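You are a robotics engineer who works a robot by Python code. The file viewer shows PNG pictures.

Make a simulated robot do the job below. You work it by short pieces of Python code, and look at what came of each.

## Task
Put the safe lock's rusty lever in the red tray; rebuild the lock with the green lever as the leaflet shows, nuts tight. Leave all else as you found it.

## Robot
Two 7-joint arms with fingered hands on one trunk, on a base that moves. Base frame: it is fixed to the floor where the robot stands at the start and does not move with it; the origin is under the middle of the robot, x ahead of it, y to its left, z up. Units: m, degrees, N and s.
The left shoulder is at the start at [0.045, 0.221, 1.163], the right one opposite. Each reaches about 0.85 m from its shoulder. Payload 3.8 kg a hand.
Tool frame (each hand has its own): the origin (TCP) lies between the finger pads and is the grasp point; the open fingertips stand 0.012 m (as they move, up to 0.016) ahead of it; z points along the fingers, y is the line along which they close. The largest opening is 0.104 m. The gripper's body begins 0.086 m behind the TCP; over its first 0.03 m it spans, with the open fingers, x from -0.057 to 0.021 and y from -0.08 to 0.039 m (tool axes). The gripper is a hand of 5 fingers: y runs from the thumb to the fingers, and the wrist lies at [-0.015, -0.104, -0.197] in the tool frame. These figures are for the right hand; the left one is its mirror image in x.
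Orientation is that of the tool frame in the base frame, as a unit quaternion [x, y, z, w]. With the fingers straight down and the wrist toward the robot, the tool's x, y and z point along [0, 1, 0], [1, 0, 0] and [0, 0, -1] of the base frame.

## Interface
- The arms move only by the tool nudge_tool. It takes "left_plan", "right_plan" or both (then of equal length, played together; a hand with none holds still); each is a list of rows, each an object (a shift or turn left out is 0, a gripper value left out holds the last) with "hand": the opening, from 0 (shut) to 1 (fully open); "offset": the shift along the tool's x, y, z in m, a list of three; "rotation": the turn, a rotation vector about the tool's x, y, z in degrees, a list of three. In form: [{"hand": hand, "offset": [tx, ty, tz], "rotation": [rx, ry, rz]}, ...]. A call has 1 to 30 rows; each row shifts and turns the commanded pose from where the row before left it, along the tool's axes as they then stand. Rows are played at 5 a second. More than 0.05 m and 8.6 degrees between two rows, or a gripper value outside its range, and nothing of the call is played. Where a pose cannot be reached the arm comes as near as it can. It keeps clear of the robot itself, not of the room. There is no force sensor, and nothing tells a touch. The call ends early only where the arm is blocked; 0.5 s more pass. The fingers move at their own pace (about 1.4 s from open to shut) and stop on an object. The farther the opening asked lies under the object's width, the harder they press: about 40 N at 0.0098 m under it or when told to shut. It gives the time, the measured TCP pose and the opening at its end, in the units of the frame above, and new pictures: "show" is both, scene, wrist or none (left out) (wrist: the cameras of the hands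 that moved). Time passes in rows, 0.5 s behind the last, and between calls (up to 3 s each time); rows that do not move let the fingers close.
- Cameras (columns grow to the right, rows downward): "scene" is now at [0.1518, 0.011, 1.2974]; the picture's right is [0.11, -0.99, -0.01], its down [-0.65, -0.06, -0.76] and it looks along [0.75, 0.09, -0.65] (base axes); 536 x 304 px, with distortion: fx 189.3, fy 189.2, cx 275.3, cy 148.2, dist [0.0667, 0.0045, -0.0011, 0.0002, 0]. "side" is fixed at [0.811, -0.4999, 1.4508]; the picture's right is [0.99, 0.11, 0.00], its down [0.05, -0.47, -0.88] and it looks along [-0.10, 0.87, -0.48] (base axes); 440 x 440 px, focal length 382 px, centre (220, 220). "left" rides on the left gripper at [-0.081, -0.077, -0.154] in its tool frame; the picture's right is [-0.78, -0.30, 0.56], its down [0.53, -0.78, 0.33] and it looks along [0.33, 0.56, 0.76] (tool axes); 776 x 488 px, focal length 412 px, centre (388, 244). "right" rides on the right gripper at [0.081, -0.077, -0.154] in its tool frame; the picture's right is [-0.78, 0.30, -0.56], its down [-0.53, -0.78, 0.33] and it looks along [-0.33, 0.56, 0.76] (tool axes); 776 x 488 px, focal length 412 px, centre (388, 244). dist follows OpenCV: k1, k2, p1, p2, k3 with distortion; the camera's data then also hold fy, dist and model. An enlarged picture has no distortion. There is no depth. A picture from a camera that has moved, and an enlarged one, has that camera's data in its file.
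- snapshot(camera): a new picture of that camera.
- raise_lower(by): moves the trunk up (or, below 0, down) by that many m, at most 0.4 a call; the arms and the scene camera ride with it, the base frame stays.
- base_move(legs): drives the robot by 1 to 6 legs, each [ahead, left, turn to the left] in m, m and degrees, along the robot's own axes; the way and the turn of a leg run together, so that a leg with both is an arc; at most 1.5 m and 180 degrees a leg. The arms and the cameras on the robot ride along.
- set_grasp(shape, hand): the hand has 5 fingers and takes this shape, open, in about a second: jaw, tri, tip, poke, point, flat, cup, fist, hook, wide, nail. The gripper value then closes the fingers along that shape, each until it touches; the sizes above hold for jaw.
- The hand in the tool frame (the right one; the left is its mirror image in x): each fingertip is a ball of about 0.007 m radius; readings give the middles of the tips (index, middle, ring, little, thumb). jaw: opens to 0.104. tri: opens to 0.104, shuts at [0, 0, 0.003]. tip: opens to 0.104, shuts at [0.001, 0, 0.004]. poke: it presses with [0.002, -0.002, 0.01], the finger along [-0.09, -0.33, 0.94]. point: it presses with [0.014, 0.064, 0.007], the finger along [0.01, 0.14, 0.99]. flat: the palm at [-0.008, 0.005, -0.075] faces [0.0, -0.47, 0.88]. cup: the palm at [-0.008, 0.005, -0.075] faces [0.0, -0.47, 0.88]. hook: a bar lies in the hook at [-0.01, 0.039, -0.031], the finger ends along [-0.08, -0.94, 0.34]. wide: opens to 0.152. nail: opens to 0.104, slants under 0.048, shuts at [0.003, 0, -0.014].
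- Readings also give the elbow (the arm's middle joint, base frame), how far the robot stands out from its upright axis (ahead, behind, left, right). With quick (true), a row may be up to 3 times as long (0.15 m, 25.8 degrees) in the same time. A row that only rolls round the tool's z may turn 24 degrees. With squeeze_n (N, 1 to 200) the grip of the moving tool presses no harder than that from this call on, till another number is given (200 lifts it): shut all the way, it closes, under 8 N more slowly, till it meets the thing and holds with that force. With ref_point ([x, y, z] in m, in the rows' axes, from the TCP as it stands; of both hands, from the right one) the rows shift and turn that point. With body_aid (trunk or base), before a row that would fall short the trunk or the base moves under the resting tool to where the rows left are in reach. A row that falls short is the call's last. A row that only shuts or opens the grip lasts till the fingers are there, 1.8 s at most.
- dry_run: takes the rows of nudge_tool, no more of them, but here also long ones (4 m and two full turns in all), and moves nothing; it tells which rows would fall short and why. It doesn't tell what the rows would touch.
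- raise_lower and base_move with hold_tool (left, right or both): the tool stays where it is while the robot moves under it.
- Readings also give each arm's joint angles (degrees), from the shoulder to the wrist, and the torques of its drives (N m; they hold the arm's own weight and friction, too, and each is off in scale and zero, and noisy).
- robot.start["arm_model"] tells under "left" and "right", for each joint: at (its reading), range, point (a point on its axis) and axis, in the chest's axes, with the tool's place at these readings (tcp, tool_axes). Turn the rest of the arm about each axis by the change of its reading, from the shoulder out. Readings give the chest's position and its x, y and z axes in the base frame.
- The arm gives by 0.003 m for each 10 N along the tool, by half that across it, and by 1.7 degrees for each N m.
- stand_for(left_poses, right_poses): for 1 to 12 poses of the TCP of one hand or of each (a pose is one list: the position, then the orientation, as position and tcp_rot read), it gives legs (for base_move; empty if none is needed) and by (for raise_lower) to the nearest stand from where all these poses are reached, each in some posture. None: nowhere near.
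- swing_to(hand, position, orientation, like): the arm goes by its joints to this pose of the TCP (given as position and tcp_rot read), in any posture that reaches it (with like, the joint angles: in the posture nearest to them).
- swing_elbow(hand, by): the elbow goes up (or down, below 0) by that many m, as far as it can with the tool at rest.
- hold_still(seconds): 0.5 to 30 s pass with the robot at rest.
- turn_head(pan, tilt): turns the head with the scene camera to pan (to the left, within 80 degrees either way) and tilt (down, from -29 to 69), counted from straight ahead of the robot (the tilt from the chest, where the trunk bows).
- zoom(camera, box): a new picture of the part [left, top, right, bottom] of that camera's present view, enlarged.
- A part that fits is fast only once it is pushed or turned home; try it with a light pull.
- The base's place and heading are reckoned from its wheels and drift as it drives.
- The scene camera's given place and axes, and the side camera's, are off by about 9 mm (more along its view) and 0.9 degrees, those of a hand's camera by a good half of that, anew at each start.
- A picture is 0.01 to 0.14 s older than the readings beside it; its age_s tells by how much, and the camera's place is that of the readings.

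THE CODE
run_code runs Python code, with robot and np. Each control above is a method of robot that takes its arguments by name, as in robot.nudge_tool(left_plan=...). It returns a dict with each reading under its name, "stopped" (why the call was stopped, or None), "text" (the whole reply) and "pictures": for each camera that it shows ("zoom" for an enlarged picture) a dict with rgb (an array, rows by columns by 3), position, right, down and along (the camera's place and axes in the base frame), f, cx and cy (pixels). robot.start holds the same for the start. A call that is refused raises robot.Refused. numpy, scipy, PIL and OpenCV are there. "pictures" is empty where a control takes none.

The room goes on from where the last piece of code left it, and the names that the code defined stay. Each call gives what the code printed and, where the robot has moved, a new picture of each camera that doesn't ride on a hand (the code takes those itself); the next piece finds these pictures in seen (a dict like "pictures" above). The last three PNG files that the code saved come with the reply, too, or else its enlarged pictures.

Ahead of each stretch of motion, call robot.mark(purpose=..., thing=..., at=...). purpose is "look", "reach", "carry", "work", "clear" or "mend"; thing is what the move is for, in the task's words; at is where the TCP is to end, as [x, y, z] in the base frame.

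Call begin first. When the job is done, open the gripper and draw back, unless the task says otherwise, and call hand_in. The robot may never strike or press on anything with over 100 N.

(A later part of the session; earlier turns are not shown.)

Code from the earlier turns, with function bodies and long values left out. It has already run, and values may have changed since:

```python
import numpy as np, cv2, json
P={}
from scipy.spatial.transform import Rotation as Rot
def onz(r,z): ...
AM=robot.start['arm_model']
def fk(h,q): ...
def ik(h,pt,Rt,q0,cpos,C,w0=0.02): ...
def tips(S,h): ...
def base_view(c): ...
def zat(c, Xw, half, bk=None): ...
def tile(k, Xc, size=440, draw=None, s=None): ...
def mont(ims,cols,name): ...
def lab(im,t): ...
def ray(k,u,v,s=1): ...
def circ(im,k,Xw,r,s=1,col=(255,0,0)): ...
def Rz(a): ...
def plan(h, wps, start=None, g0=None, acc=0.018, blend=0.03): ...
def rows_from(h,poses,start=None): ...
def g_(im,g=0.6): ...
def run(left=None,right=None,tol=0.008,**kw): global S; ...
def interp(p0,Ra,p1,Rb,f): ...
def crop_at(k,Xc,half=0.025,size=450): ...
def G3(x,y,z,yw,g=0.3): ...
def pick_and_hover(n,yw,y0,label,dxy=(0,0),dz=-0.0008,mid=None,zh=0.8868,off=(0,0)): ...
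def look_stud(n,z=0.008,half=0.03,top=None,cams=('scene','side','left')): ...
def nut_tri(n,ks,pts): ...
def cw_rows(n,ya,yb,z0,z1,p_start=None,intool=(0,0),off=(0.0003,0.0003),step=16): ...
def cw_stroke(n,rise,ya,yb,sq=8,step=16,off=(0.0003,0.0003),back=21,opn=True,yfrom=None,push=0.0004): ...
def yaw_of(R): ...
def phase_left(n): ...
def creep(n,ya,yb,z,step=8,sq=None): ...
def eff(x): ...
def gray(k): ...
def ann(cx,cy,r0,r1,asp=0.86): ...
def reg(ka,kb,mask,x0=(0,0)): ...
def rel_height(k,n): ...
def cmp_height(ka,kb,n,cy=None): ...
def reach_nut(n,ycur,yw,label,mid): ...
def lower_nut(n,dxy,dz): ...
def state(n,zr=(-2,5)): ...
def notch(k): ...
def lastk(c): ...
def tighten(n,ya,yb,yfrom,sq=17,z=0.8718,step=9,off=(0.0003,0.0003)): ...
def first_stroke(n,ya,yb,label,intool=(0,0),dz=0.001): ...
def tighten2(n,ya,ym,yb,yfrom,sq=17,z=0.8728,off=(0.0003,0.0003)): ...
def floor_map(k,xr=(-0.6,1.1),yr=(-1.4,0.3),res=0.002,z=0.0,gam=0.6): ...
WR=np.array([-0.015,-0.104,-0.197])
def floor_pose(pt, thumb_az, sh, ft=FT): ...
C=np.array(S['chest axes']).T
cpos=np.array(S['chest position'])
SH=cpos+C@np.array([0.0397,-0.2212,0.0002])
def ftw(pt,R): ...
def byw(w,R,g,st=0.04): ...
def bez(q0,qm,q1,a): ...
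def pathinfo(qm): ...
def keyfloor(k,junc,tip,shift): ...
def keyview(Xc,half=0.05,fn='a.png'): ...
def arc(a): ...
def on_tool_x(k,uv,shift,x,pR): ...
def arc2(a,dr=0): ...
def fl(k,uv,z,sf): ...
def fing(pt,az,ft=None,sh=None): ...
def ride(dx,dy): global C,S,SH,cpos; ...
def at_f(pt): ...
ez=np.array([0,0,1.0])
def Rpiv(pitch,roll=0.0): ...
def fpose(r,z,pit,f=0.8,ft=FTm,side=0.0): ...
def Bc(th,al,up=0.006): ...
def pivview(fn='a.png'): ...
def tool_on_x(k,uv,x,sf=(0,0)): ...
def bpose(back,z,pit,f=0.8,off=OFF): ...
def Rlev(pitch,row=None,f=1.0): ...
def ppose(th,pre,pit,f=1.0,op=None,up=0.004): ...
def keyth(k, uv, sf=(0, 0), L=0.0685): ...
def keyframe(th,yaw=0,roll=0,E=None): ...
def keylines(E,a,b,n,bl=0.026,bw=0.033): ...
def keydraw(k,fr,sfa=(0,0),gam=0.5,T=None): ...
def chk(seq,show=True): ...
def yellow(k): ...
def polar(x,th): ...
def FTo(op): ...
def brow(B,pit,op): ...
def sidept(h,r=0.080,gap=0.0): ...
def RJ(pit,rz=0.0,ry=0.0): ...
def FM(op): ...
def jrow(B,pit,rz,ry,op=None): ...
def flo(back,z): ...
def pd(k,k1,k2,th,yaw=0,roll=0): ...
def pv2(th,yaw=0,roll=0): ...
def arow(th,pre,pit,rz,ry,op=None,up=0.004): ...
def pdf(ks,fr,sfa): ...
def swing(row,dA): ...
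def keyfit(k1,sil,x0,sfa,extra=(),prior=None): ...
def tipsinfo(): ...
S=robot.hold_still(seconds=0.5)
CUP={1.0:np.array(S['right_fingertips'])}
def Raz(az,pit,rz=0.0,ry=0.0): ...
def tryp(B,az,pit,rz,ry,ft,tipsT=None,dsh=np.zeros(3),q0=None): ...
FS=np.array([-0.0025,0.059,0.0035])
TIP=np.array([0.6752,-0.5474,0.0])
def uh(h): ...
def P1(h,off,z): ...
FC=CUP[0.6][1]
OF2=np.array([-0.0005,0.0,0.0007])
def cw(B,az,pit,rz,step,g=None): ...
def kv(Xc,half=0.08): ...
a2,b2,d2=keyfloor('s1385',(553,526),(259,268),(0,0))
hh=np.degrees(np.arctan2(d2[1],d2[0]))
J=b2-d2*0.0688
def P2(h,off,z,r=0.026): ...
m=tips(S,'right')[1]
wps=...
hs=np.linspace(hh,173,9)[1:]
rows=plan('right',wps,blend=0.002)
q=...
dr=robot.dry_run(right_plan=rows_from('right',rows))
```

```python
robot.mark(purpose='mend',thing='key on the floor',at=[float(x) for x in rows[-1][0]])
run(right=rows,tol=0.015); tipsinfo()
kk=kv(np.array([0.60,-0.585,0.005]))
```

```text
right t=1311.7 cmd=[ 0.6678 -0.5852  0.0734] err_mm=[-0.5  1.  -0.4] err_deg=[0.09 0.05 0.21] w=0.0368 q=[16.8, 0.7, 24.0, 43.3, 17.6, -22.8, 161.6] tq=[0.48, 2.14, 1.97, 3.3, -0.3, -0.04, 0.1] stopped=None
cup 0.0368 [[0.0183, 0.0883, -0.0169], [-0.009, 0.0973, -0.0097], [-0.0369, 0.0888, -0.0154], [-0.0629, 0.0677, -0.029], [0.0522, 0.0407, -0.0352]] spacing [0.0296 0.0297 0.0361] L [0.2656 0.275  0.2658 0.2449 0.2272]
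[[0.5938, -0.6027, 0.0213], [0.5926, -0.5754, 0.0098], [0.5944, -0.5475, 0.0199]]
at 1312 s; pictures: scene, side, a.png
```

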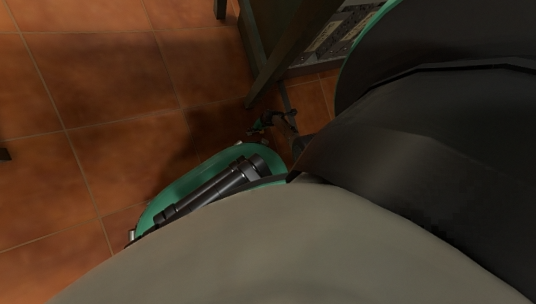

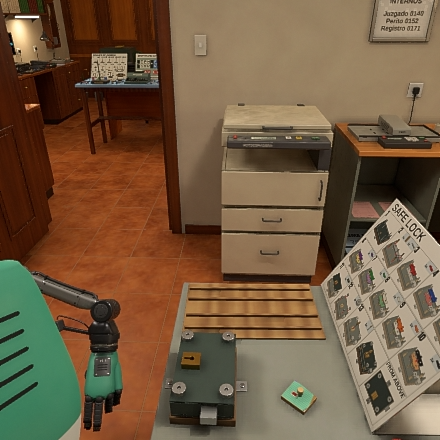

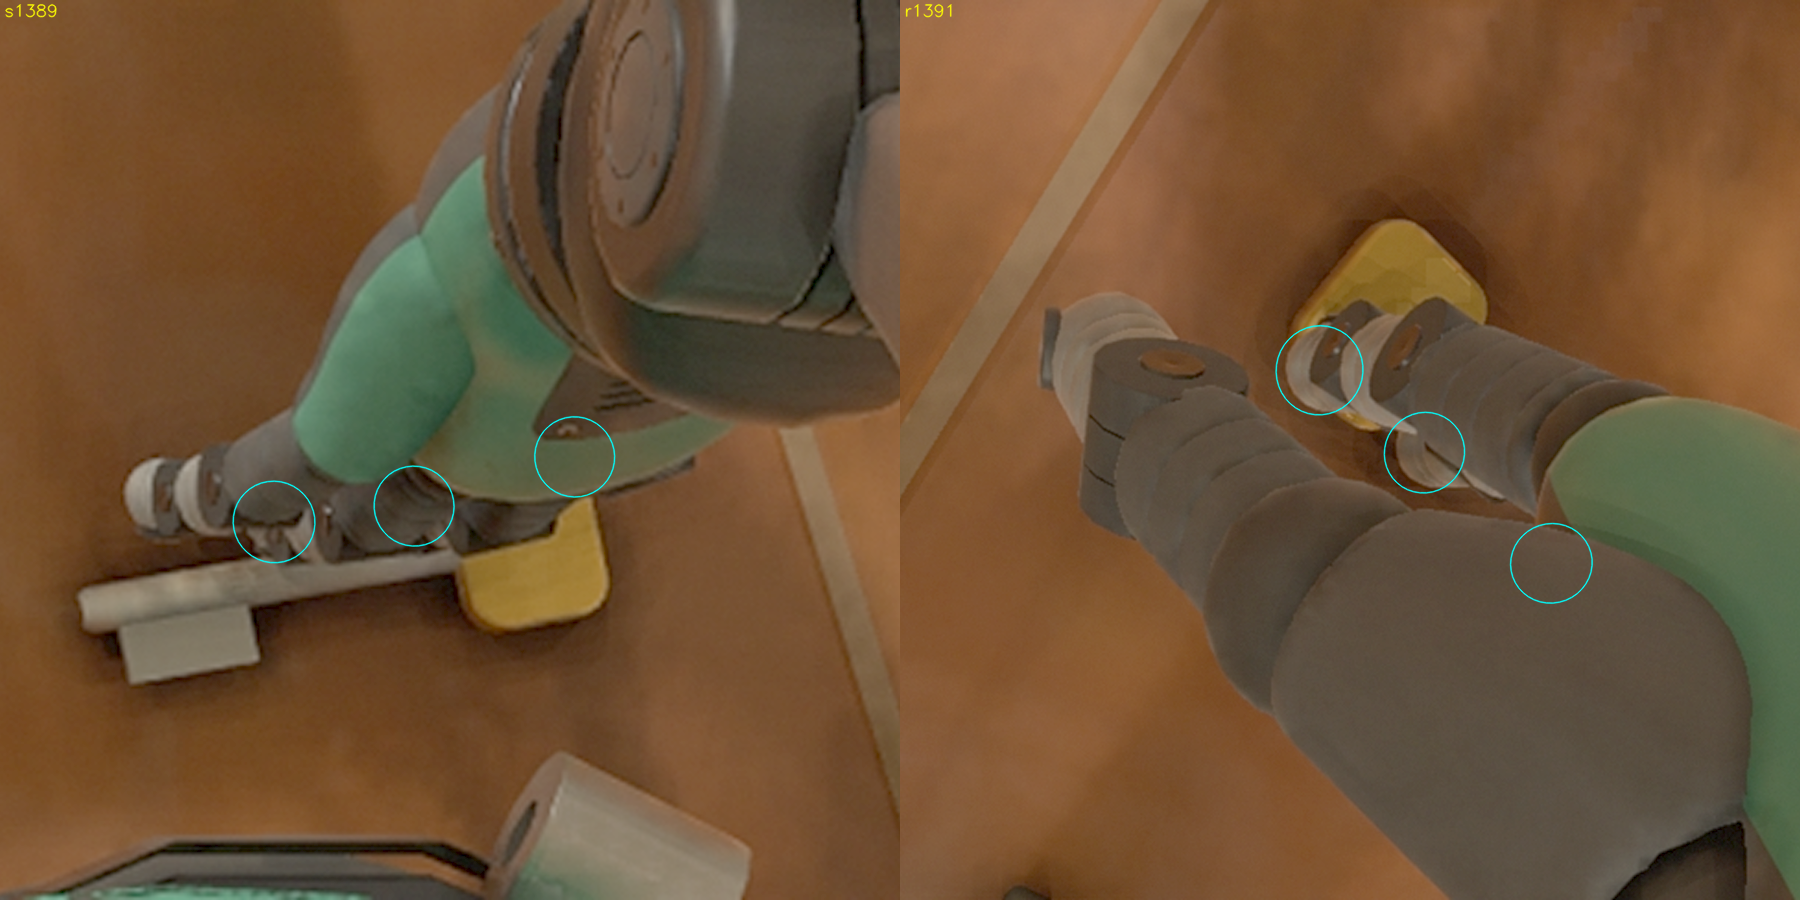

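```python
a2,b2,d2=keyfloor('s1389',(460,558),(82,612),(0,0)); print('bow end',fl('s1389',(603,540),0.006,(0,0)))
for uv in ((562,752),(748,852),(300,838)):
    print(uv,[np.round(onz(ray('s1389',*uv),z),3) for z in (0.05,0.1,0.15)])
```

```text
junction [ 0.5823 -0.5829  0.004 ] tip [ 0.5878 -0.5145  0.004 ] len 0.0686 az 85.4
bow end [ 0.5796 -0.6089  0.006 ]
(562, 752) [array([ 0.543, -0.578,  0.05 ]), array([ 0.541, -0.563,  0.1  ]), array([ 0.539, -0.548,  0.15 ])]
(748, 852) [array([ 0.519, -0.606,  0.05 ]), array([ 0.518, -0.589,  0.1  ]), array([ 0.517, -0.572,  0.15 ])]
(300, 838) [array([ 0.539, -0.53 ,  0.05 ]), array([ 0.538, -0.518,  0.1  ]), array([ 0.536, -0.505,  0.15 ])]
at 1312 s; pictures: none, as the robot has not moved
```

```python
import inspect, time
k2,k=kv(np.array([0.60,-0.57,0.004]),0.13)
print(AM['right']['range'])
```

```text
[[0.5938, -0.6027, 0.0213], [0.5926, -0.5754, 0.0098], [0.5944, -0.5475, 0.0199]]
[[-66.0, 170.0], [-23.0, 147.0], [-147.0, 147.0], [2.0, 144.0], [-164.0, 164.0], [-115.0, 115.0], [-172.0, 172.0]]
at 1312 s; pictures: a.png
```

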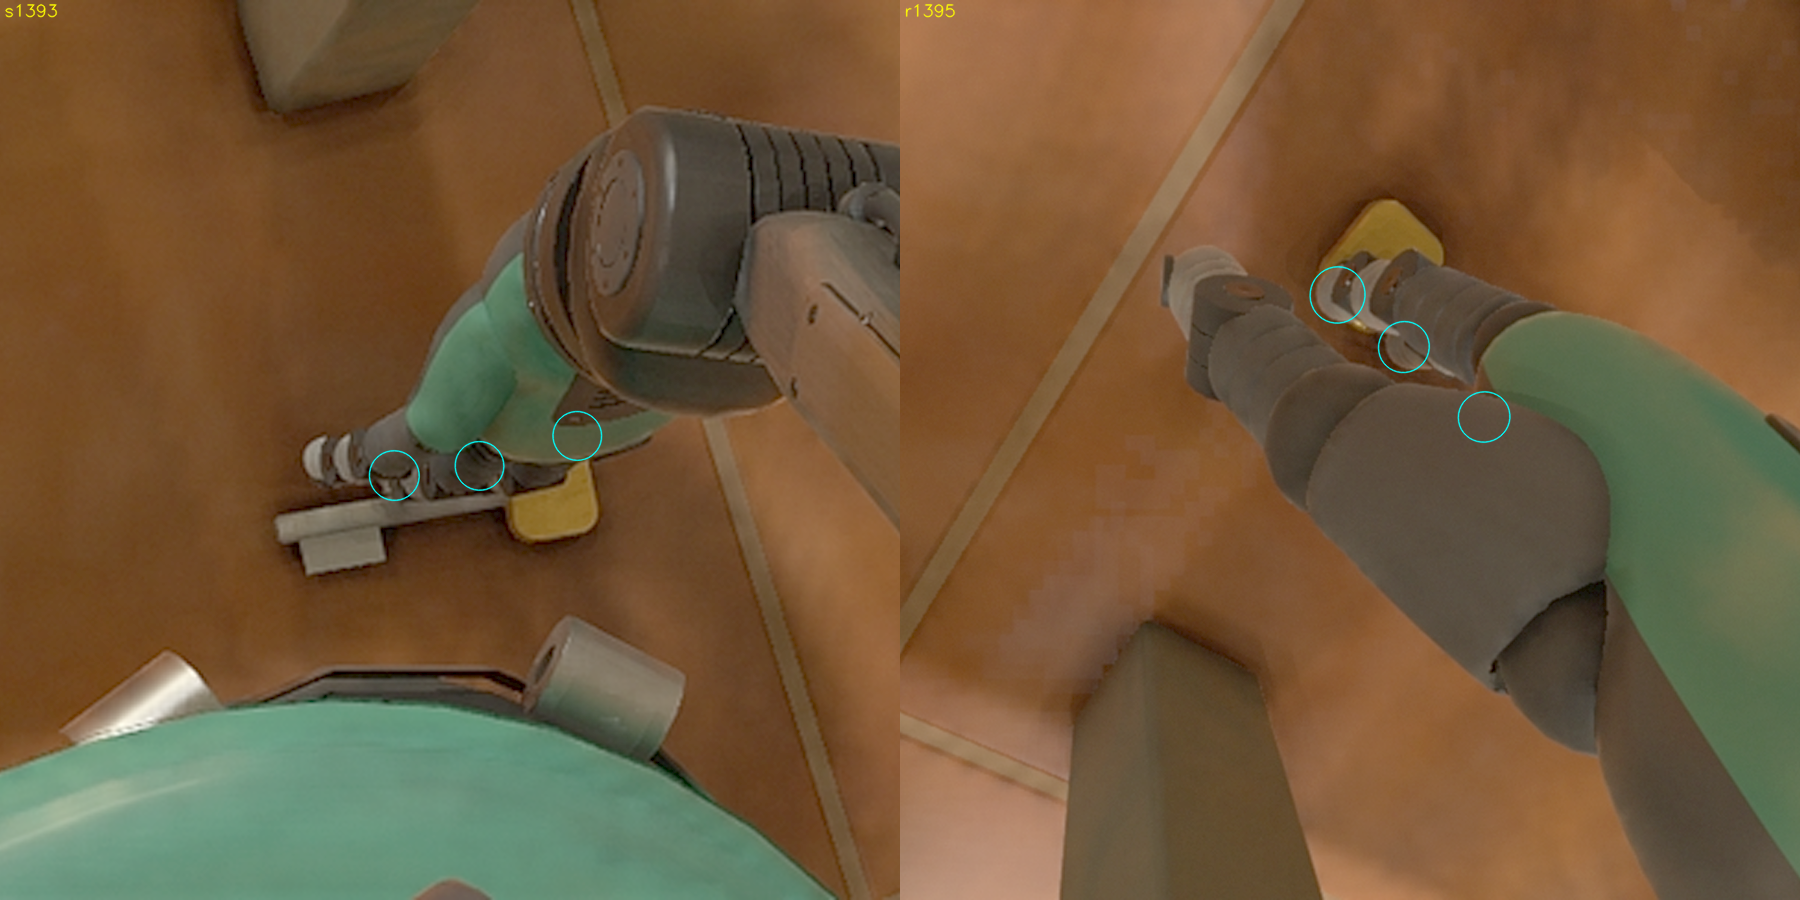

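```python
bx,by,bh=S['robot x, y, heading']; RB=Rz(bh); PB=np.array([bx,by,0])
print(RB.T@(SH-PB), FC, WR, np.linalg.norm(FC-WR))
def align(a,b):
    a=a/np.linalg.norm(a); b=b/np.linalg.norm(b); v=np.cross(a,b); s=np.linalg.norm(v)
    return np.eye(3) if s<1e-9 else Rot.from_rotvec(v/s*np.arctan2(s,a@b)).as_matrix()
def straightR(B,az,ft,sh,wr):
    R0=Raz(az,45); return align(R0@(ft-wr),B-sh)@R0
for xf in (0.28,0.30,0.32):
  for az in (0,45,90):
    B=PB+RB@np.array([xf,-0.054,0.0078]); R=straightR(B,az+bh,FC,SH,WR); p=B-R@FC
    rows=rows_from('right',[(p+np.array([0,0,.08]),R,None),(p,R,None)])
    r=robot.dry_run(right_plan=rows)
    print(xf,az,round(np.linalg.norm(p+R@WR-SH),4),r['text'][:420].replace('\n',' | '))
```

```text
[ 0.1532 -0.2201  0.8705] [-0.009   0.098  -0.0101] [-0.015 -0.104 -0.197] 0.27526643456840144
0.28 0 0.6123 right hand would fall short: row 1, 2 (row 1: the arm would meet the robot's body; short by 0.23 m and 19.0 degrees; no clear posture reaches the last pose from here; with body_aid the robot looks for a place from which the rows are in reach) | right fingertips at the last pose, as now bent (base frame): [[0.566, -0.326, 0.013], [0.556, -0.3, 0.008], [0.547, -0.276, 0.023], [0.541, -0.258, 0.054], [0.593, -0.364, 0.054
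0.28 45 0.6123 right hand would fall short: row 1, 2 (row 1: the arm would meet the robot's body; short by 0.241 m and 46.0 degrees; no clear posture reaches the last pose from here; with body_aid the robot looks for a place from which the rows are in reach) | right fingertips at the last pose, as now bent (base frame): [[0.58, -0.311, 0.018], [0.555, -0.299, 0.008], [0.53, -0.289, 0.019], [0.508, -0.28, 0.046], [0.617, -0.321, 0.066
0.28 90 0.6123 right hand would fall short: row 1, 2 (row 1: the arm would meet the robot's body; short by 0.277 m and 81.0 degrees; no clear posture reaches the last pose from here; with body_aid the robot looks for a place from which the rows are in reach) | right fingertips at the last pose, as now bent (base frame): [[0.579, -0.291, 0.022], [0.555, -0.299, 0.008], [0.528, -0.309, 0.014], [0.501, -0.319, 0.037], [0.603, -0.273, 0.
0.3 0 0.6154 right hand would fall short: row 1, 2 (row 1: the arm would meet the robot's body; short by 0.235 m and 19.0 degrees; no clear posture reaches the last pose from here; with body_aid the robot looks for a place from which the rows are in reach) | right fingertips at the last pose, as now bent (base frame): [[0.585, -0.319, 0.013], [0.574, -0.293, 0.008], [0.565, -0.269, 0.023], [0.558, -0.251, 0.054], [0.61, -0.357, 0.0
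0.3 45 0.6154 right hand would fall short: row 1, 2 (row 1: the arm would meet the robot's body; short by 0.233 m and 44.0 degrees; no clear posture reaches the last pose from here; with body_aid the robot looks for a place from which the rows are in reach) | right fingertips at the last pose, as now bent (base frame): [[0.599, -0.304, 0.018], [0.574, -0.292, 0.008], [0.549, -0.282, 0.019], [0.526, -0.274, 0.046], [0.635, -0.314, 0.
0.3 90 0.6154 right hand would fall short: row 1, 2 (row 1: the arm would meet the robot's body; short by 0.271 m and 80.0 degrees; no clear posture reaches the last pose from here; with body_aid the robot looks for a place from which the rows are in reach) | right fingertips at the last pose, as now bent (base frame): [[0.597, -0.284, 0.023], [0.574, -0.292, 0.008], [0.546, -0.302, 0.013], [0.52, -0.313, 0.035], [0.62, -0.266, 0.07
0.32 0 0.6189 right hand would fall short: row 1, 2 (row 1: the arm would meet the robot's body; short by 0.239 m and 20.0 degrees; no clear posture reaches the last pose from here; with body_aid the robot looks for a place from which the rows are in reach) | right fingertips at the last pose, as now bent (base frame): [[0.603, -0.313, 0.013], [0.593, -0.286, 0.008], [0.584, -0.262, 0.023], [0.576, -0.245, 0.054], [0.628, -0.351, 0.
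0.32 45 0.6189 right hand would fall short: row 1, 2 (row 1: the arm would meet the robot's body; short by 0.222 m and 42.0 degrees; no clear posture reaches the last pose from here; with body_aid the robot looks for a place from which the rows are in reach) | right fingertips at the last pose, as now bent (base frame): [[0.617, -0.297, 0.019], [0.593, -0.285, 0.008], [0.567, -0.275, 0.018], [0.544, -0.267, 0.045], [0.652, -0.308, 0.
0.32 90 0.6189 right hand would fall short: row 1, 2 (row 1: the arm would meet the robot's body; short by 0.265 m and 78.0 degrees; no clear posture reaches the last pose from here; with body_aid the robot looks for a place from which the rows are in reach) | right fingertips at the last pose, as now bent (base frame): [[0.616, -0.277, 0.023], [0.592, -0.285, 0.008], [0.565, -0.295, 0.013], [0.538, -0.306, 0.034], [0.637, -0.26, 0.0
at 1312 s; pictures: scene, side
```

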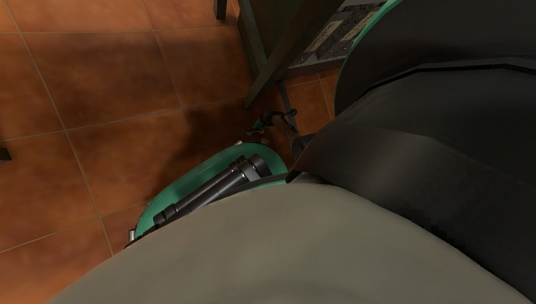

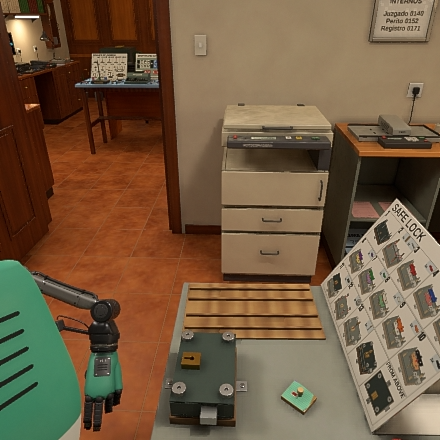

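```python
def short(r):
    t=r['text'].split('\n')[0]
    if 'fall short' not in t: return 'OK'
    a='body' if "robot's body" in t else 'other'
    b='none' if 'no clear posture' in t or 'no posture' in t else 'post'
    return a+'/'+b+' '+t[t.find('short by'):t.find('short by')+18]
for yy in (-0.054,-0.09,-0.13,-0.17):
  for xf in (0.30,0.33,0.36):
    out=[]
    for az in (0,60):
      B=PB+RB@np.array([xf,yy,0.0078]); R=straightR(B,az+bh,FC,SH,WR); p=B-R@FC
      r=robot.dry_run(right_plan=rows_from('right',[(p,R,None)]))
      out.append(short(r))
    print(yy,xf,round(np.linalg.norm(p+R@WR-SH),4),out)
print(r['text'])
```

```text
-0.054 0.3 0.6154 ['body/none short by 0.181 m a', 'body/none short by 0.24 m an']
-0.054 0.33 0.6208 ['body/none short by 0.19 m an', 'body/none short by 0.235 m a']
-0.054 0.36 0.6272 ['body/none short by 0.196 m a', 'body/none short by 0.228 m a']
-0.09 0.3 0.6094 ['body/none short by 0.142 m a', 'body/none short by 0.203 m a']
-0.09 0.33 0.6149 ['body/none short by 0.146 m a', 'body/none short by 0.195 m a']
-0.09 0.36 0.6213 ['body/none short by 0.152 m a', 'body/none short by 0.185 m a']
-0.13 0.3 0.6044 ['body/none short by 0.096 m a', 'body/none short by 0.16 m an']
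-0.13 0.33 0.6099 ['body/none short by 0.099 m a', 'body/none short by 0.149 m a']
-0.13 0.36 0.6164 ['body/post short by 0.1 m and', 'body/post short by 0.114 m a']
-0.17 0.3 0.6012 ['body/none short by 0.041 m a', 'body/none short by 0.111 m a']
-0.17 0.33 0.6067 ['body/post short by 0.038 m a', 'OK']
-0.17 0.36 0.6132 ['body/post short by 0.042 m a', 'OK']
every row is in reach
right fingertips at the last pose, as now bent (base frame): [[0.695, -0.384, 0.023], [0.671, -0.38, 0.008], [0.642, -0.375, 0.013], [0.614, -0.369, 0.035], [0.724, -0.379, 0.077]]
at 1312 s; pictures: scene, side
```

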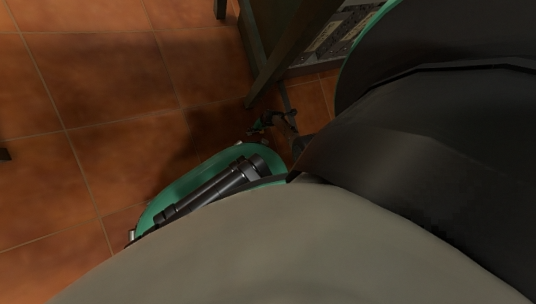

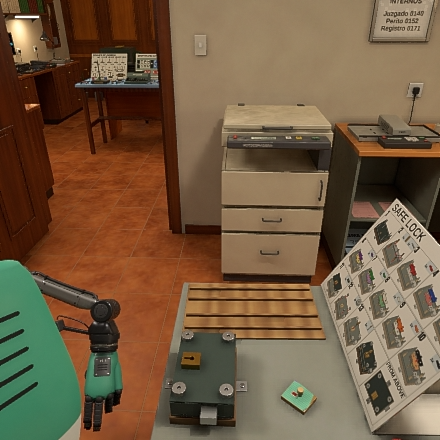

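```python
t0=time.time()
print(FS, np.linalg.norm(FS-WR))
SHb=RB.T@(SH-PB)
for ang in (0,-25,-50,-75):
  for rad in (0.14,):
    Bb=np.array([SHb[0]+rad*np.cos(np.radians(ang)),SHb[1]+rad*np.sin(np.radians(ang)),0.0075]); B=PB+RB@Bb
    out=[]
    for az in (-120,-90,-60,-30,0,30,65):
      R=Raz(az+bh,42); p=B-R@FS
      r=robot.dry_run(right_plan=rows_from('right',[(p,R,None)]))
      out.append((az,round(np.linalg.norm(p+R@WR-SH),3),short(r)[:22]))
    print(ang,np.round(Bb,3),np.round(B,3)); [print('    ',o) for o in out]
print(time.time()-t0)
```

```text
[-0.0025  0.059   0.0035] 0.25869963277902036
0 [ 0.293 -0.22   0.008] [ 0.626 -0.451  0.007]
     (-120, np.float64(0.625), 'body/none short by 0.1')
     (-90, np.float64(0.624), 'body/post short by 0.0')
     (-60, np.float64(0.622), 'body/post short by 0.0')
     (-30, np.float64(0.62), 'body/post short by 0.1')
     (0, np.float64(0.618), 'body/post short by 0.0')
     (30, np.float64(0.617), 'OK')
     (65, np.float64(0.617), 'OK')
-25 [ 0.28  -0.279  0.008] [ 0.634 -0.511  0.007]
     (-120, np.float64(0.624), 'body/post short by 0.0')
     (-90, np.float64(0.622), 'body/post short by 0.0')
     (-60, np.float64(0.62), 'body/post short by 0.0')
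     (-30, np.float64(0.618), 'body/post short by 0.0')
     (0, np.float64(0.617), 'OK')
     (30, np.float64(0.617), 'OK')
     (65, np.float64(0.618), 'OK')
-50 [ 0.243 -0.327  0.008] [ 0.616 -0.569  0.007]
     (-120, np.float64(0.623), 'body/post short by 0.0')
     (-90, np.float64(0.621), 'body/post short by 0.0')
     (-60, np.float64(0.619), 'body/post short by 0.0')
     (-30, np.float64(0.617), 'OK')
     (0, np.float64(0.617), 'OK')
     (30, np.float64(0.618), 'OK')
     (65, np.float64(0.62), 'OK')
-75 [ 0.189 -0.355  0.008] [ 0.575 -0.614  0.007]
     (-120, np.float64(0.621), 'body/post short by 0.1')
     (-90, np.float64(0.619), 'body/post short by 0.0')
     (-60, np.float64(0.618), 'body/post short by 0.0')
     (-30, np.float64(0.617), 'OK')
     (0, np.float64(0.618), 'OK')
     (30, np.float64(0.619), 'OK')
     (65, np.float64(0.622), 'OK')
4.901041269302368
at 1312 s; pictures: scene, side
```

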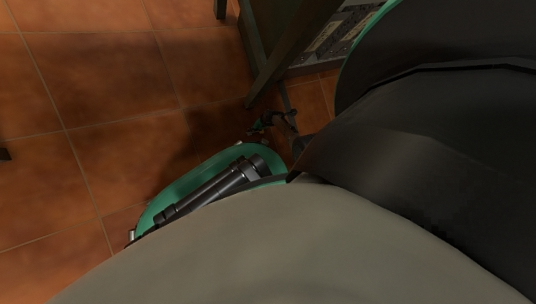

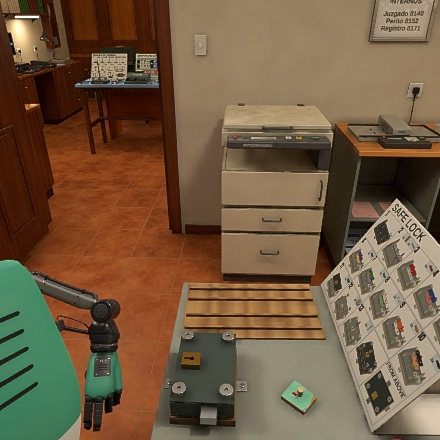

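```python
r=robot.zoom(camera='scene',box=[200,0,400,150]); im=np.ascontiguousarray(g_(np.asarray(r['pictures']['zoom']['rgb']).astype(np.uint8),0.55)); print(im.shape)
kr=base_view('right'); im2=np.ascontiguousarray(g_(np.asarray(P[kr]['rgb']).astype(np.uint8),0.55))
from PIL import Image
Image.fromarray(cv2.resize(im,None,fx=1.5,fy=1.5,interpolation=cv2.INTER_CUBIC)).save('a.png'); Image.fromarray(im2).save('b.png')
q=np.array(S['right_joint angles'],float)
for j4 in (2,10,20,25,30,35,43,50):
    q2=q.copy(); q2[3]=j4; p,R,pt=fk('right',q2); print(j4,round(np.linalg.norm(p+R@WR-np.array([0.0397,-0.2212,0.0002])),4))
```

```text
(306, 536, 3)
2 0.6212
10 0.6231
20 0.6212
25 0.6185
30 0.6146
35 0.6095
43 0.5991
50 0.5875
at 1312 s; pictures: a.png, b.png
```

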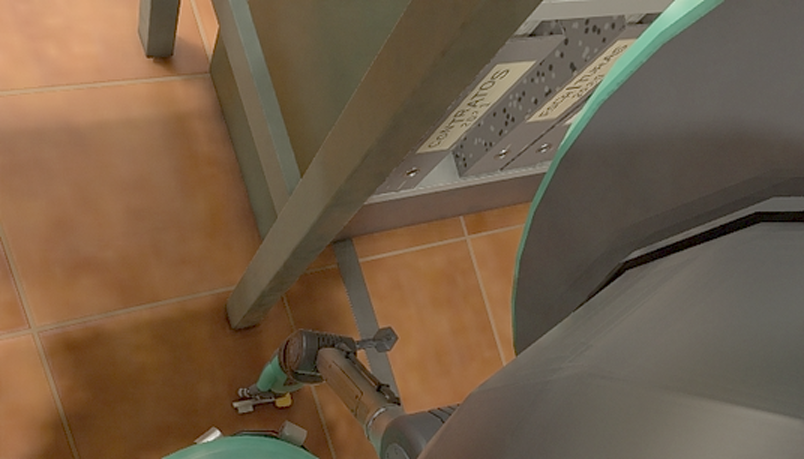

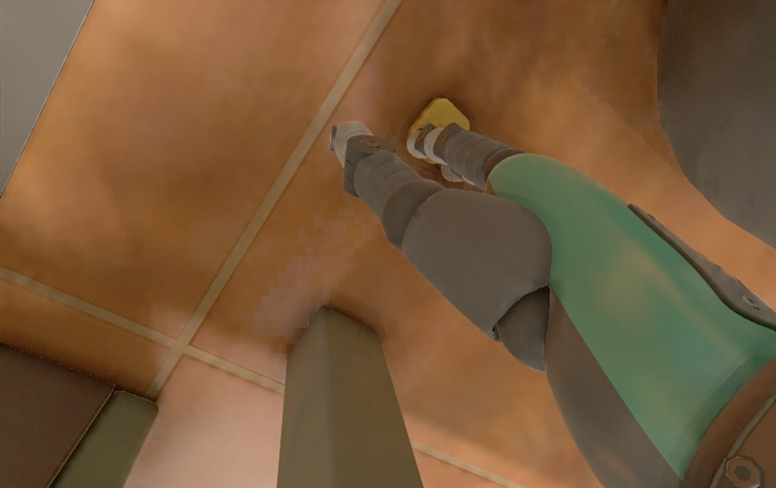

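```python
def Rl(az,pit,lean):
    u=np.array([np.cos(np.radians(az)),np.sin(np.radians(az)),0])
    return Rot.from_rotvec(-u*np.radians(lean)).as_matrix()@Raz(az,pit)
print((Rl(85,40,10)@np.array([1,0,0])))
FS2=np.array([-0.0195,0.0595,0.002])
robot.mark(purpose='mend',thing='key on the floor',at=[0.583,-0.53,0.08])
R1=Rl(25,42,3); B1=np.array([0.618,-0.556,0.036]); p1=B1-R1@FS2
rows=plan('right',[(p1,R1,None,0.012)])
rows=[(p,R,0.6+(0.02-0.6)*(i+1)/len(rows)) for i,(p,R,g) in enumerate(rows)]
print(len(rows))
for p,R,g in rows:
    vs=sorted(CUP); T=np.array([[np.interp(g,vs,[CUP[v][i,j] for v in vs]) for j in range(3)] for i in range(5)])
    print(round(g,2),np.round(T[:4]@R.T+p,3).tolist())
print(robot.dry_run(right_plan=rows_from('right',rows))['text'])
```

```text
[ 0.9811 -0.0858  0.1736]
13
0.56 [[0.597, -0.603, 0.023], [0.594, -0.577, 0.011], [0.595, -0.55, 0.022], [0.599, -0.524, 0.044]]
0.51 [[0.6, -0.603, 0.024], [0.596, -0.577, 0.012], [0.596, -0.55, 0.022], [0.599, -0.524, 0.045]]
0.47 [[0.603, -0.602, 0.026], [0.598, -0.577, 0.013], [0.597, -0.55, 0.023], [0.598, -0.524, 0.046]]
0.42 [[0.606, -0.601, 0.027], [0.6, -0.577, 0.014], [0.598, -0.55, 0.024], [0.598, -0.525, 0.047]]
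0.38 [[0.608, -0.6, 0.028], [0.602, -0.576, 0.015], [0.599, -0.549, 0.025], [0.598, -0.525, 0.048]]
0.33 [[0.611, -0.599, 0.029], [0.604, -0.576, 0.017], [0.6, -0.549, 0.026], [0.599, -0.524, 0.049]]
0.29 [[0.614, -0.598, 0.03], [0.607, -0.575, 0.019], [0.602, -0.549, 0.027], [0.599, -0.524, 0.05]]
0.24 [[0.617, -0.596, 0.031], [0.609, -0.574, 0.02], [0.603, -0.549, 0.028], [0.599, -0.524, 0.052]]
0.2 [[0.619, -0.594, 0.032], [0.612, -0.573, 0.022], [0.605, -0.548, 0.03], [0.6, -0.523, 0.053]]
0.15 [[0.623, -0.592, 0.035], [0.615, -0.571, 0.024], [0.607, -0.547, 0.032], [0.601, -0.523, 0.055]]
0.11 [[0.626, -0.59, 0.037], [0.618, -0.569, 0.026], [0.61, -0.546, 0.034], [0.602, -0.523, 0.057]]
0.06 [[0.63, -0.588, 0.039], [0.621, -0.568, 0.028], [0.612, -0.545, 0.036], [0.603, -0.523, 0.059]]
0.02 [[0.633, -0.585, 0.041], [0.623, -0.566, 0.03], [0.614, -0.543, 0.038], [0.605, -0.522, 0.06]]
every row is in reach
right fingertips at the last pose, as now bent (base frame): [[0.604, -0.604, 0.031], [0.591, -0.581, 0.019], [0.581, -0.554, 0.027], [0.576, -0.528, 0.051], [0.638, -0.624, 0.079]]
at 1312 s; pictures: scene, side
```

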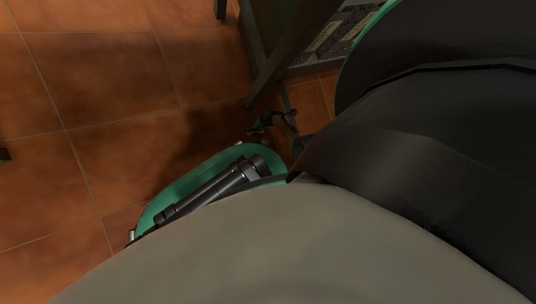

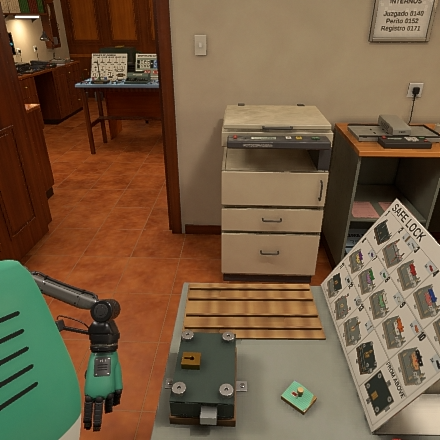

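```python
rows=plan('right',[(p1,R1,None,0.02)])
rows=[(p,R,0.6+(0.02-0.6)*(i+1)/len(rows)) for i,(p,R,g) in enumerate(rows)]
run(right=rows)
ride(-0.045,-0.04)
tipsinfo(); print(SH)
k2,k=kv(np.array([0.585,-0.57,0.004]),0.10)
```

```text
right t=1313.8 cmd=[ 0.6642 -0.5536  0.0783] err_mm=[ 2.1 -1.5 -1.1] err_deg=[0.09 0.01 0.25] w=0.0002 q=[14.6, 2.1, 15.8, 48.0, 11.1, -27.6, 151.1] tq=[0.76, 2.96, 1.66, 3.35, -0.23, 0.09, 0.15] stopped=None
None [0.2282, -0.3869, 20.1] [0.41, 0.37, 0.562, 0.403] head pan, tilt: [-40.1, 61.9]
right t=1315.3 cmd=[ 0.6191 -0.5951  0.0767] err_mm=[0. 0. 0.] err_deg=[0. 0. 0.] w=0.0015 q=[14.6, 2.1, 15.8, 48.0, 11.1, -27.6, 151.1] tq=[0.05, 2.46, 1.88, 3.94, -0.25, 0.01, 0.11] stopped=None
cup 0.0015 [[0.014, 0.057, 0.0003], [-0.0094, 0.0642, 0.0071], [-0.0322, 0.0577, 0.0014], [-0.0551, 0.0409, -0.0162], [0.0537, 0.0406, -0.0347]] spacing [0.0254 0.0244 0.0334] L [0.2563 0.2645 0.2565 0.2351 0.228 ]
[ 0.4481 -0.5403  0.869 ]
[[0.5877, -0.6274, 0.0391], [0.5773, -0.6071, 0.028], [0.5684, -0.5856, 0.0354]]
at 1315 s; pictures: scene, side, a.png
```

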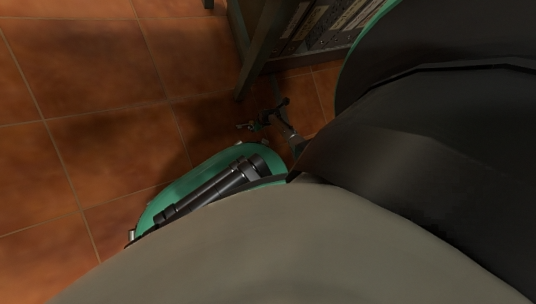

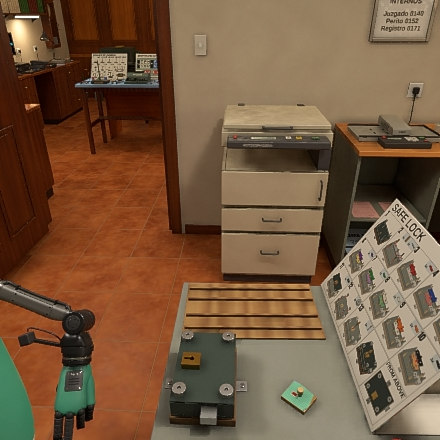

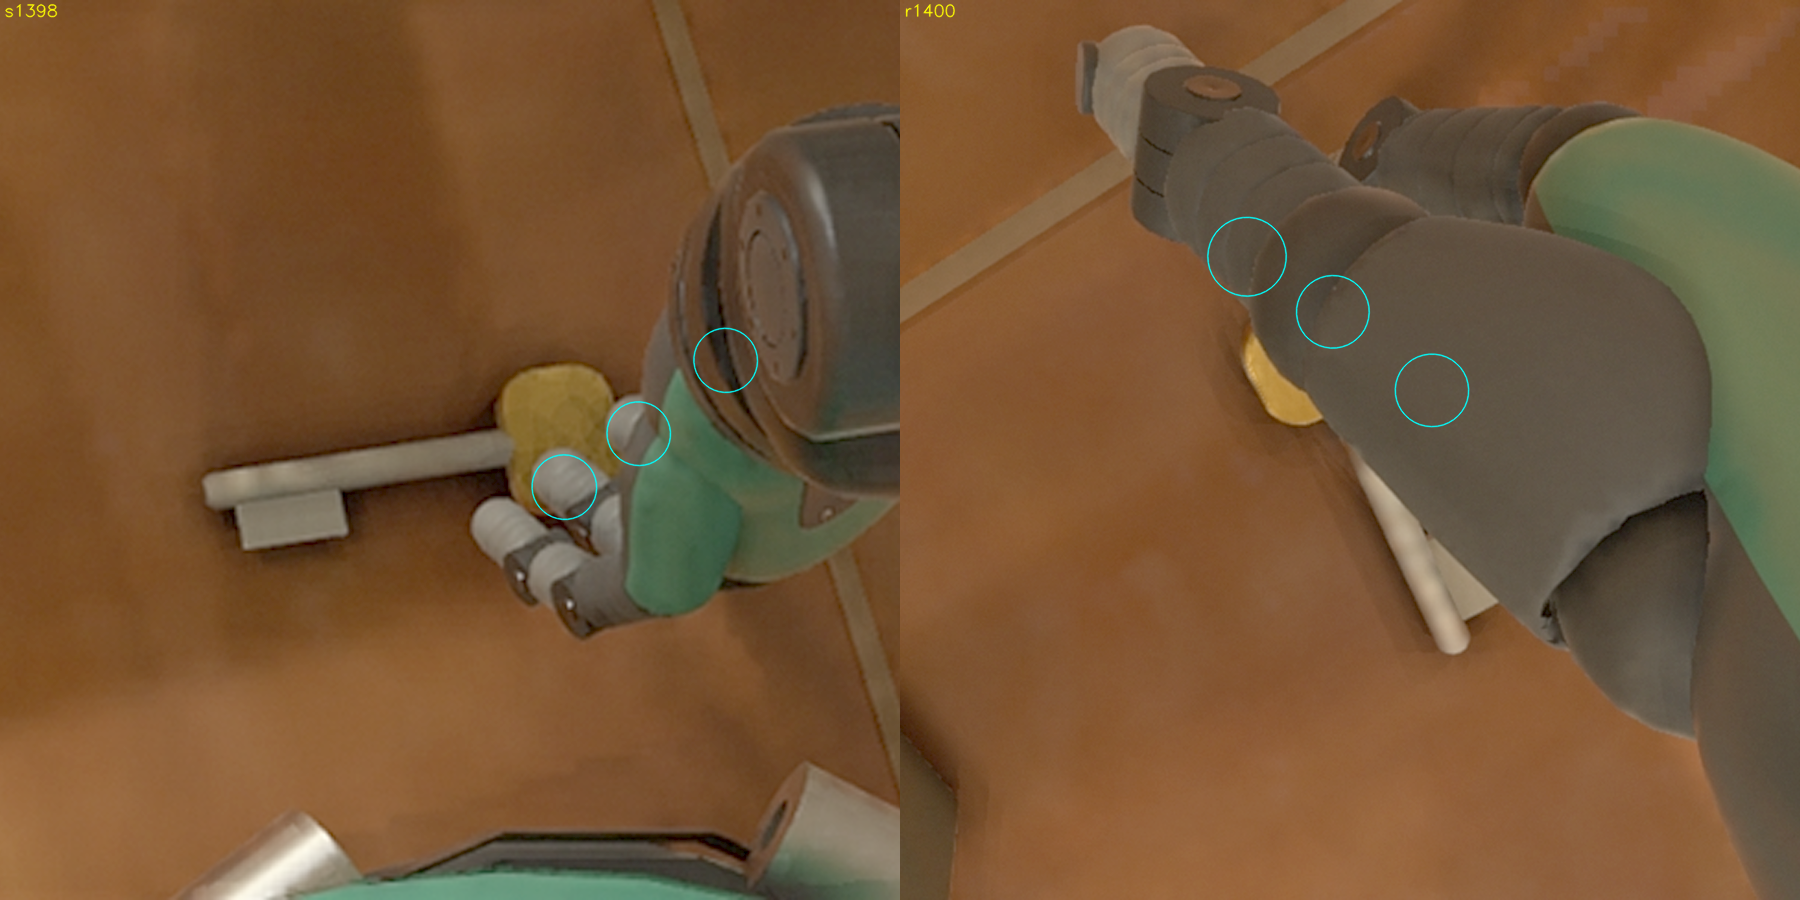

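```python
J,TP,d=keyfloor(k2,(512,449),(204,492),(-4,-7))
azk=np.degrees(np.arctan2(d[1],d[0])); PP=J+0.012*d
T=np.array(S['right_fingertips']); FM=(T[1]+T[2])/2; print(FM)
for pit,lean in ((40,10),(44,10),(40,13)):
    R=Rl(azk,pit,lean); n=np.array([-d[1],d[0],0])
    # TCP so that cup middle/ring straddle PP, jaw-open middle 0.5 mm pressed
    p=PP-R@FM; p[2]=0.0069-(R@np.array([-0.011,0.059,0.004]))[2]
    print(pit,lean,'tcp',np.round(p,4),'reach',np.linalg.norm(p+R@WR-SH))
    for nm,TT in (('cup',T[:4]),('jaw',np.array([[0.006,0.059,0.003],[-0.011,0.059,0.004],[-0.028,0.06,0],[-0.043,0.057,-0.019]]))):
        Wt=TT@R.T+p; print('  ',nm,[(round((w-J)@d*1000,1),round((w-J)@n*1000,1),round(w[2]*1000,1)) for w in Wt])
    rows=plan('right',[(p+np.array([0,0,0.02]),R,None,0.03),(p,R,None,0.005)])
    print('  ',len(rows),robot.dry_run(right_plan=rows_from('right',rows))['text'][:300])
    print('   cam',np.round(p+R@np.array([0.081,-0.077,-0.154]),3))
```

```text
junction [ 0.581  -0.5849  0.004 ] tip [ 0.5859 -0.5153  0.004 ] len 0.0698 az 86.0
[-0.0208  0.0609  0.0043]
40 10 tcp [ 0.598  -0.53    0.0492] reach 0.6160719315034731
   cup [(np.float64(12.5), np.float64(-33.3), np.float64(15.3)), (np.float64(11.3), np.float64(-12.0), np.float64(1.5)), (np.float64(12.7), np.float64(12.0), np.float64(6.0)), (np.float64(14.2), np.float64(38.7), np.float64(25.9))]
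   jaw [(np.float64(12.7), np.float64(-26.0), np.float64(10.6)), (np.float64(13.3), np.float64(-9.4), np.float64(6.9)), (np.float64(10.0), np.float64(7.8), np.float64(6.3)), (np.float64(0.1), np.float64(25.4), np.float64(20.0))]
   17 every row is in reach
right fingertips at the last pose, as now bent (base frame): [[0.616, -0.575, 0.016], [0.594, -0.574, 0.002], [0.571, -0.571, 0.007], [0.544, -0.568, 0.026], [0.648, -0.587, 0.058]]
   cam [ 0.646 -0.573  0.228]
44 10 tcp [ 0.5973 -0.5331  0.052 ] reach 0.6180400073284857
   cup [(np.float64(12.1), np.float64(-33.3), np.float64(15.2)), (np.float64(11.6), np.float64(-12.0), np.float64(1.4)), (np.float64(12.4), np.float64(12.0), np.float64(5.9)), (np.float64(12.2), np.float64(38.8), np.float64(25.9))]
   jaw [(np.float64(12.5), np.float64(-26.0), np.float64(10.6)), (np.float64(13.2), np.float64(-9.4), np.float64(6.9)), (np.float64(9.7), np.float64(7.7), np.float64(6.1)), (np.float64(-1.3), np.float64(25.2), np.float64(19.0))]
   17 every row is in reach
right fingertips at the last pose, as now bent (base frame): [[0.616, -0.575, 0.016], [0.594, -0.574, 0.002], [0.571, -0.571, 0.007], [0.544, -0.57, 0.026], [0.648, -0.59, 0.058]]
   cam [ 0.645 -0.588  0.228]
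40 13 tcp [ 0.5956 -0.5299  0.0493] reach 0.616996798796483
   cup [(np.float64(12.5), np.float64(-32.7), np.float64(16.5)), (np.float64(11.3), np.float64(-12.1), np.float64(1.7)), (np.float64(12.7), np.float64(12.1), np.float64(4.9)), (np.float64(14.2), np.float64(39.8), np.float64(23.4))]
   jaw [(np.float64(12.7), np.float64(-25.6), np.float64(11.5)), (np.float64(13.3), np.float64(-9.2), np.float64(6.9)), (np.float64(10.0), np.float64(7.9), np.float64(5.4)), (np.float64(0.1), np.float64(26.2), np.float64(18.1))]
   17 every row is in reach
right fingertips at the last pose, as now bent (base frame): [[0.615, -0.575, 0.017], [0.593, -0.574, 0.002], [0.57, -0.571, 0.006], [0.543, -0.568, 0.024], [0.645, -0.586, 0.062]]
   cam [ 0.634 -0.573  0.231]
at 1315 s; pictures: scene, side
```

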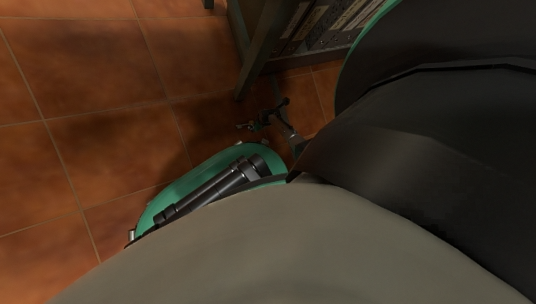

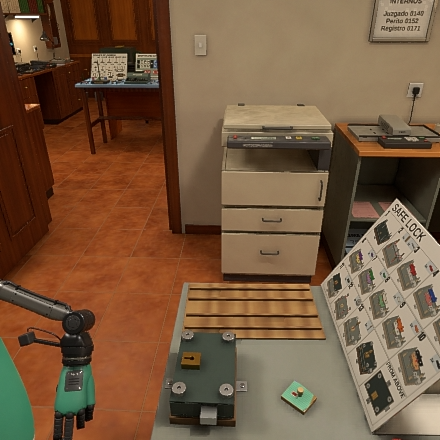

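```python
RS=Rl(azk,40,10); PS=PP-RS@FM; PS[2]=0.0069-(RS@np.array([-0.011,0.059,0.004]))[2]
rows=plan('right',[(PS+np.array([0,0,0.012]),RS,None,0.03)])
for p,R,g in rows[::2]+rows[-1:]: print(np.round(T[:4]@R.T+p,3).tolist(),np.round(p+R@np.array([0.081,-0.077,-0.154]),3))
robot.mark(purpose='mend',thing='key on the floor',at=[float(a) for a in PS])
run(right=[(p,R,None) for p,R,g in rows])
tipsinfo()
k2,k=kv(PP,0.07)
```

```text
[[0.589, -0.626, 0.038], [0.577, -0.606, 0.027], [0.567, -0.585, 0.034], [0.556, -0.564, 0.057]] [ 0.611 -0.676  0.246]
[[0.592, -0.62, 0.036], [0.578, -0.603, 0.024], [0.564, -0.584, 0.031], [0.549, -0.564, 0.053]] [ 0.619 -0.663  0.245]
[[0.596, -0.614, 0.034], [0.579, -0.599, 0.022], [0.562, -0.583, 0.028], [0.544, -0.565, 0.05]] [ 0.628 -0.647  0.244]
[[0.601, -0.605, 0.032], [0.582, -0.594, 0.019], [0.562, -0.581, 0.025], [0.541, -0.567, 0.046]] [ 0.635 -0.63   0.243]
[[0.606, -0.595, 0.03], [0.586, -0.588, 0.017], [0.564, -0.578, 0.022], [0.54, -0.568, 0.043]] [ 0.64  -0.61   0.242]
[[0.612, -0.584, 0.028], [0.59, -0.581, 0.015], [0.567, -0.575, 0.02], [0.541, -0.568, 0.04]] [ 0.644 -0.589  0.241]
[[0.615, -0.575, 0.027], [0.594, -0.574, 0.014], [0.57, -0.571, 0.018], [0.543, -0.568, 0.038]] [ 0.646 -0.573  0.24 ]
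[[0.615, -0.575, 0.027], [0.594, -0.574, 0.014], [0.57, -0.571, 0.018], [0.543, -0.568, 0.038]] [ 0.646 -0.573  0.24 ]
right t=1318.2 cmd=[ 0.598  -0.53    0.0612] err_mm=[ 0.3 -0.1  0.3] err_deg=[-0.08  0.09  0.01] w=0.0014 q=[18.3, 10.7, -11.7, 38.4, 14.8, -14.8, 114.5] tq=[0.13, 2.68, 2.0, 2.81, -0.32, 0.2, 0.14] stopped=None
cup 0.0014 [[0.014, 0.057, 0.0003], [-0.0101, 0.063, 0.0065], [-0.0322, 0.0577, 0.0014], [-0.0551, 0.0409, -0.0162], [0.0546, 0.0405, -0.0346]] spacing [0.0256 0.0233 0.0334] L [0.2563 0.2633 0.2565 0.2351 0.2283]
[[0.6154, -0.5749, 0.0277], [0.5931, -0.574, 0.015], [0.5702, -0.5716, 0.0184]]
at 1318 s; pictures: scene, side, a.png
```

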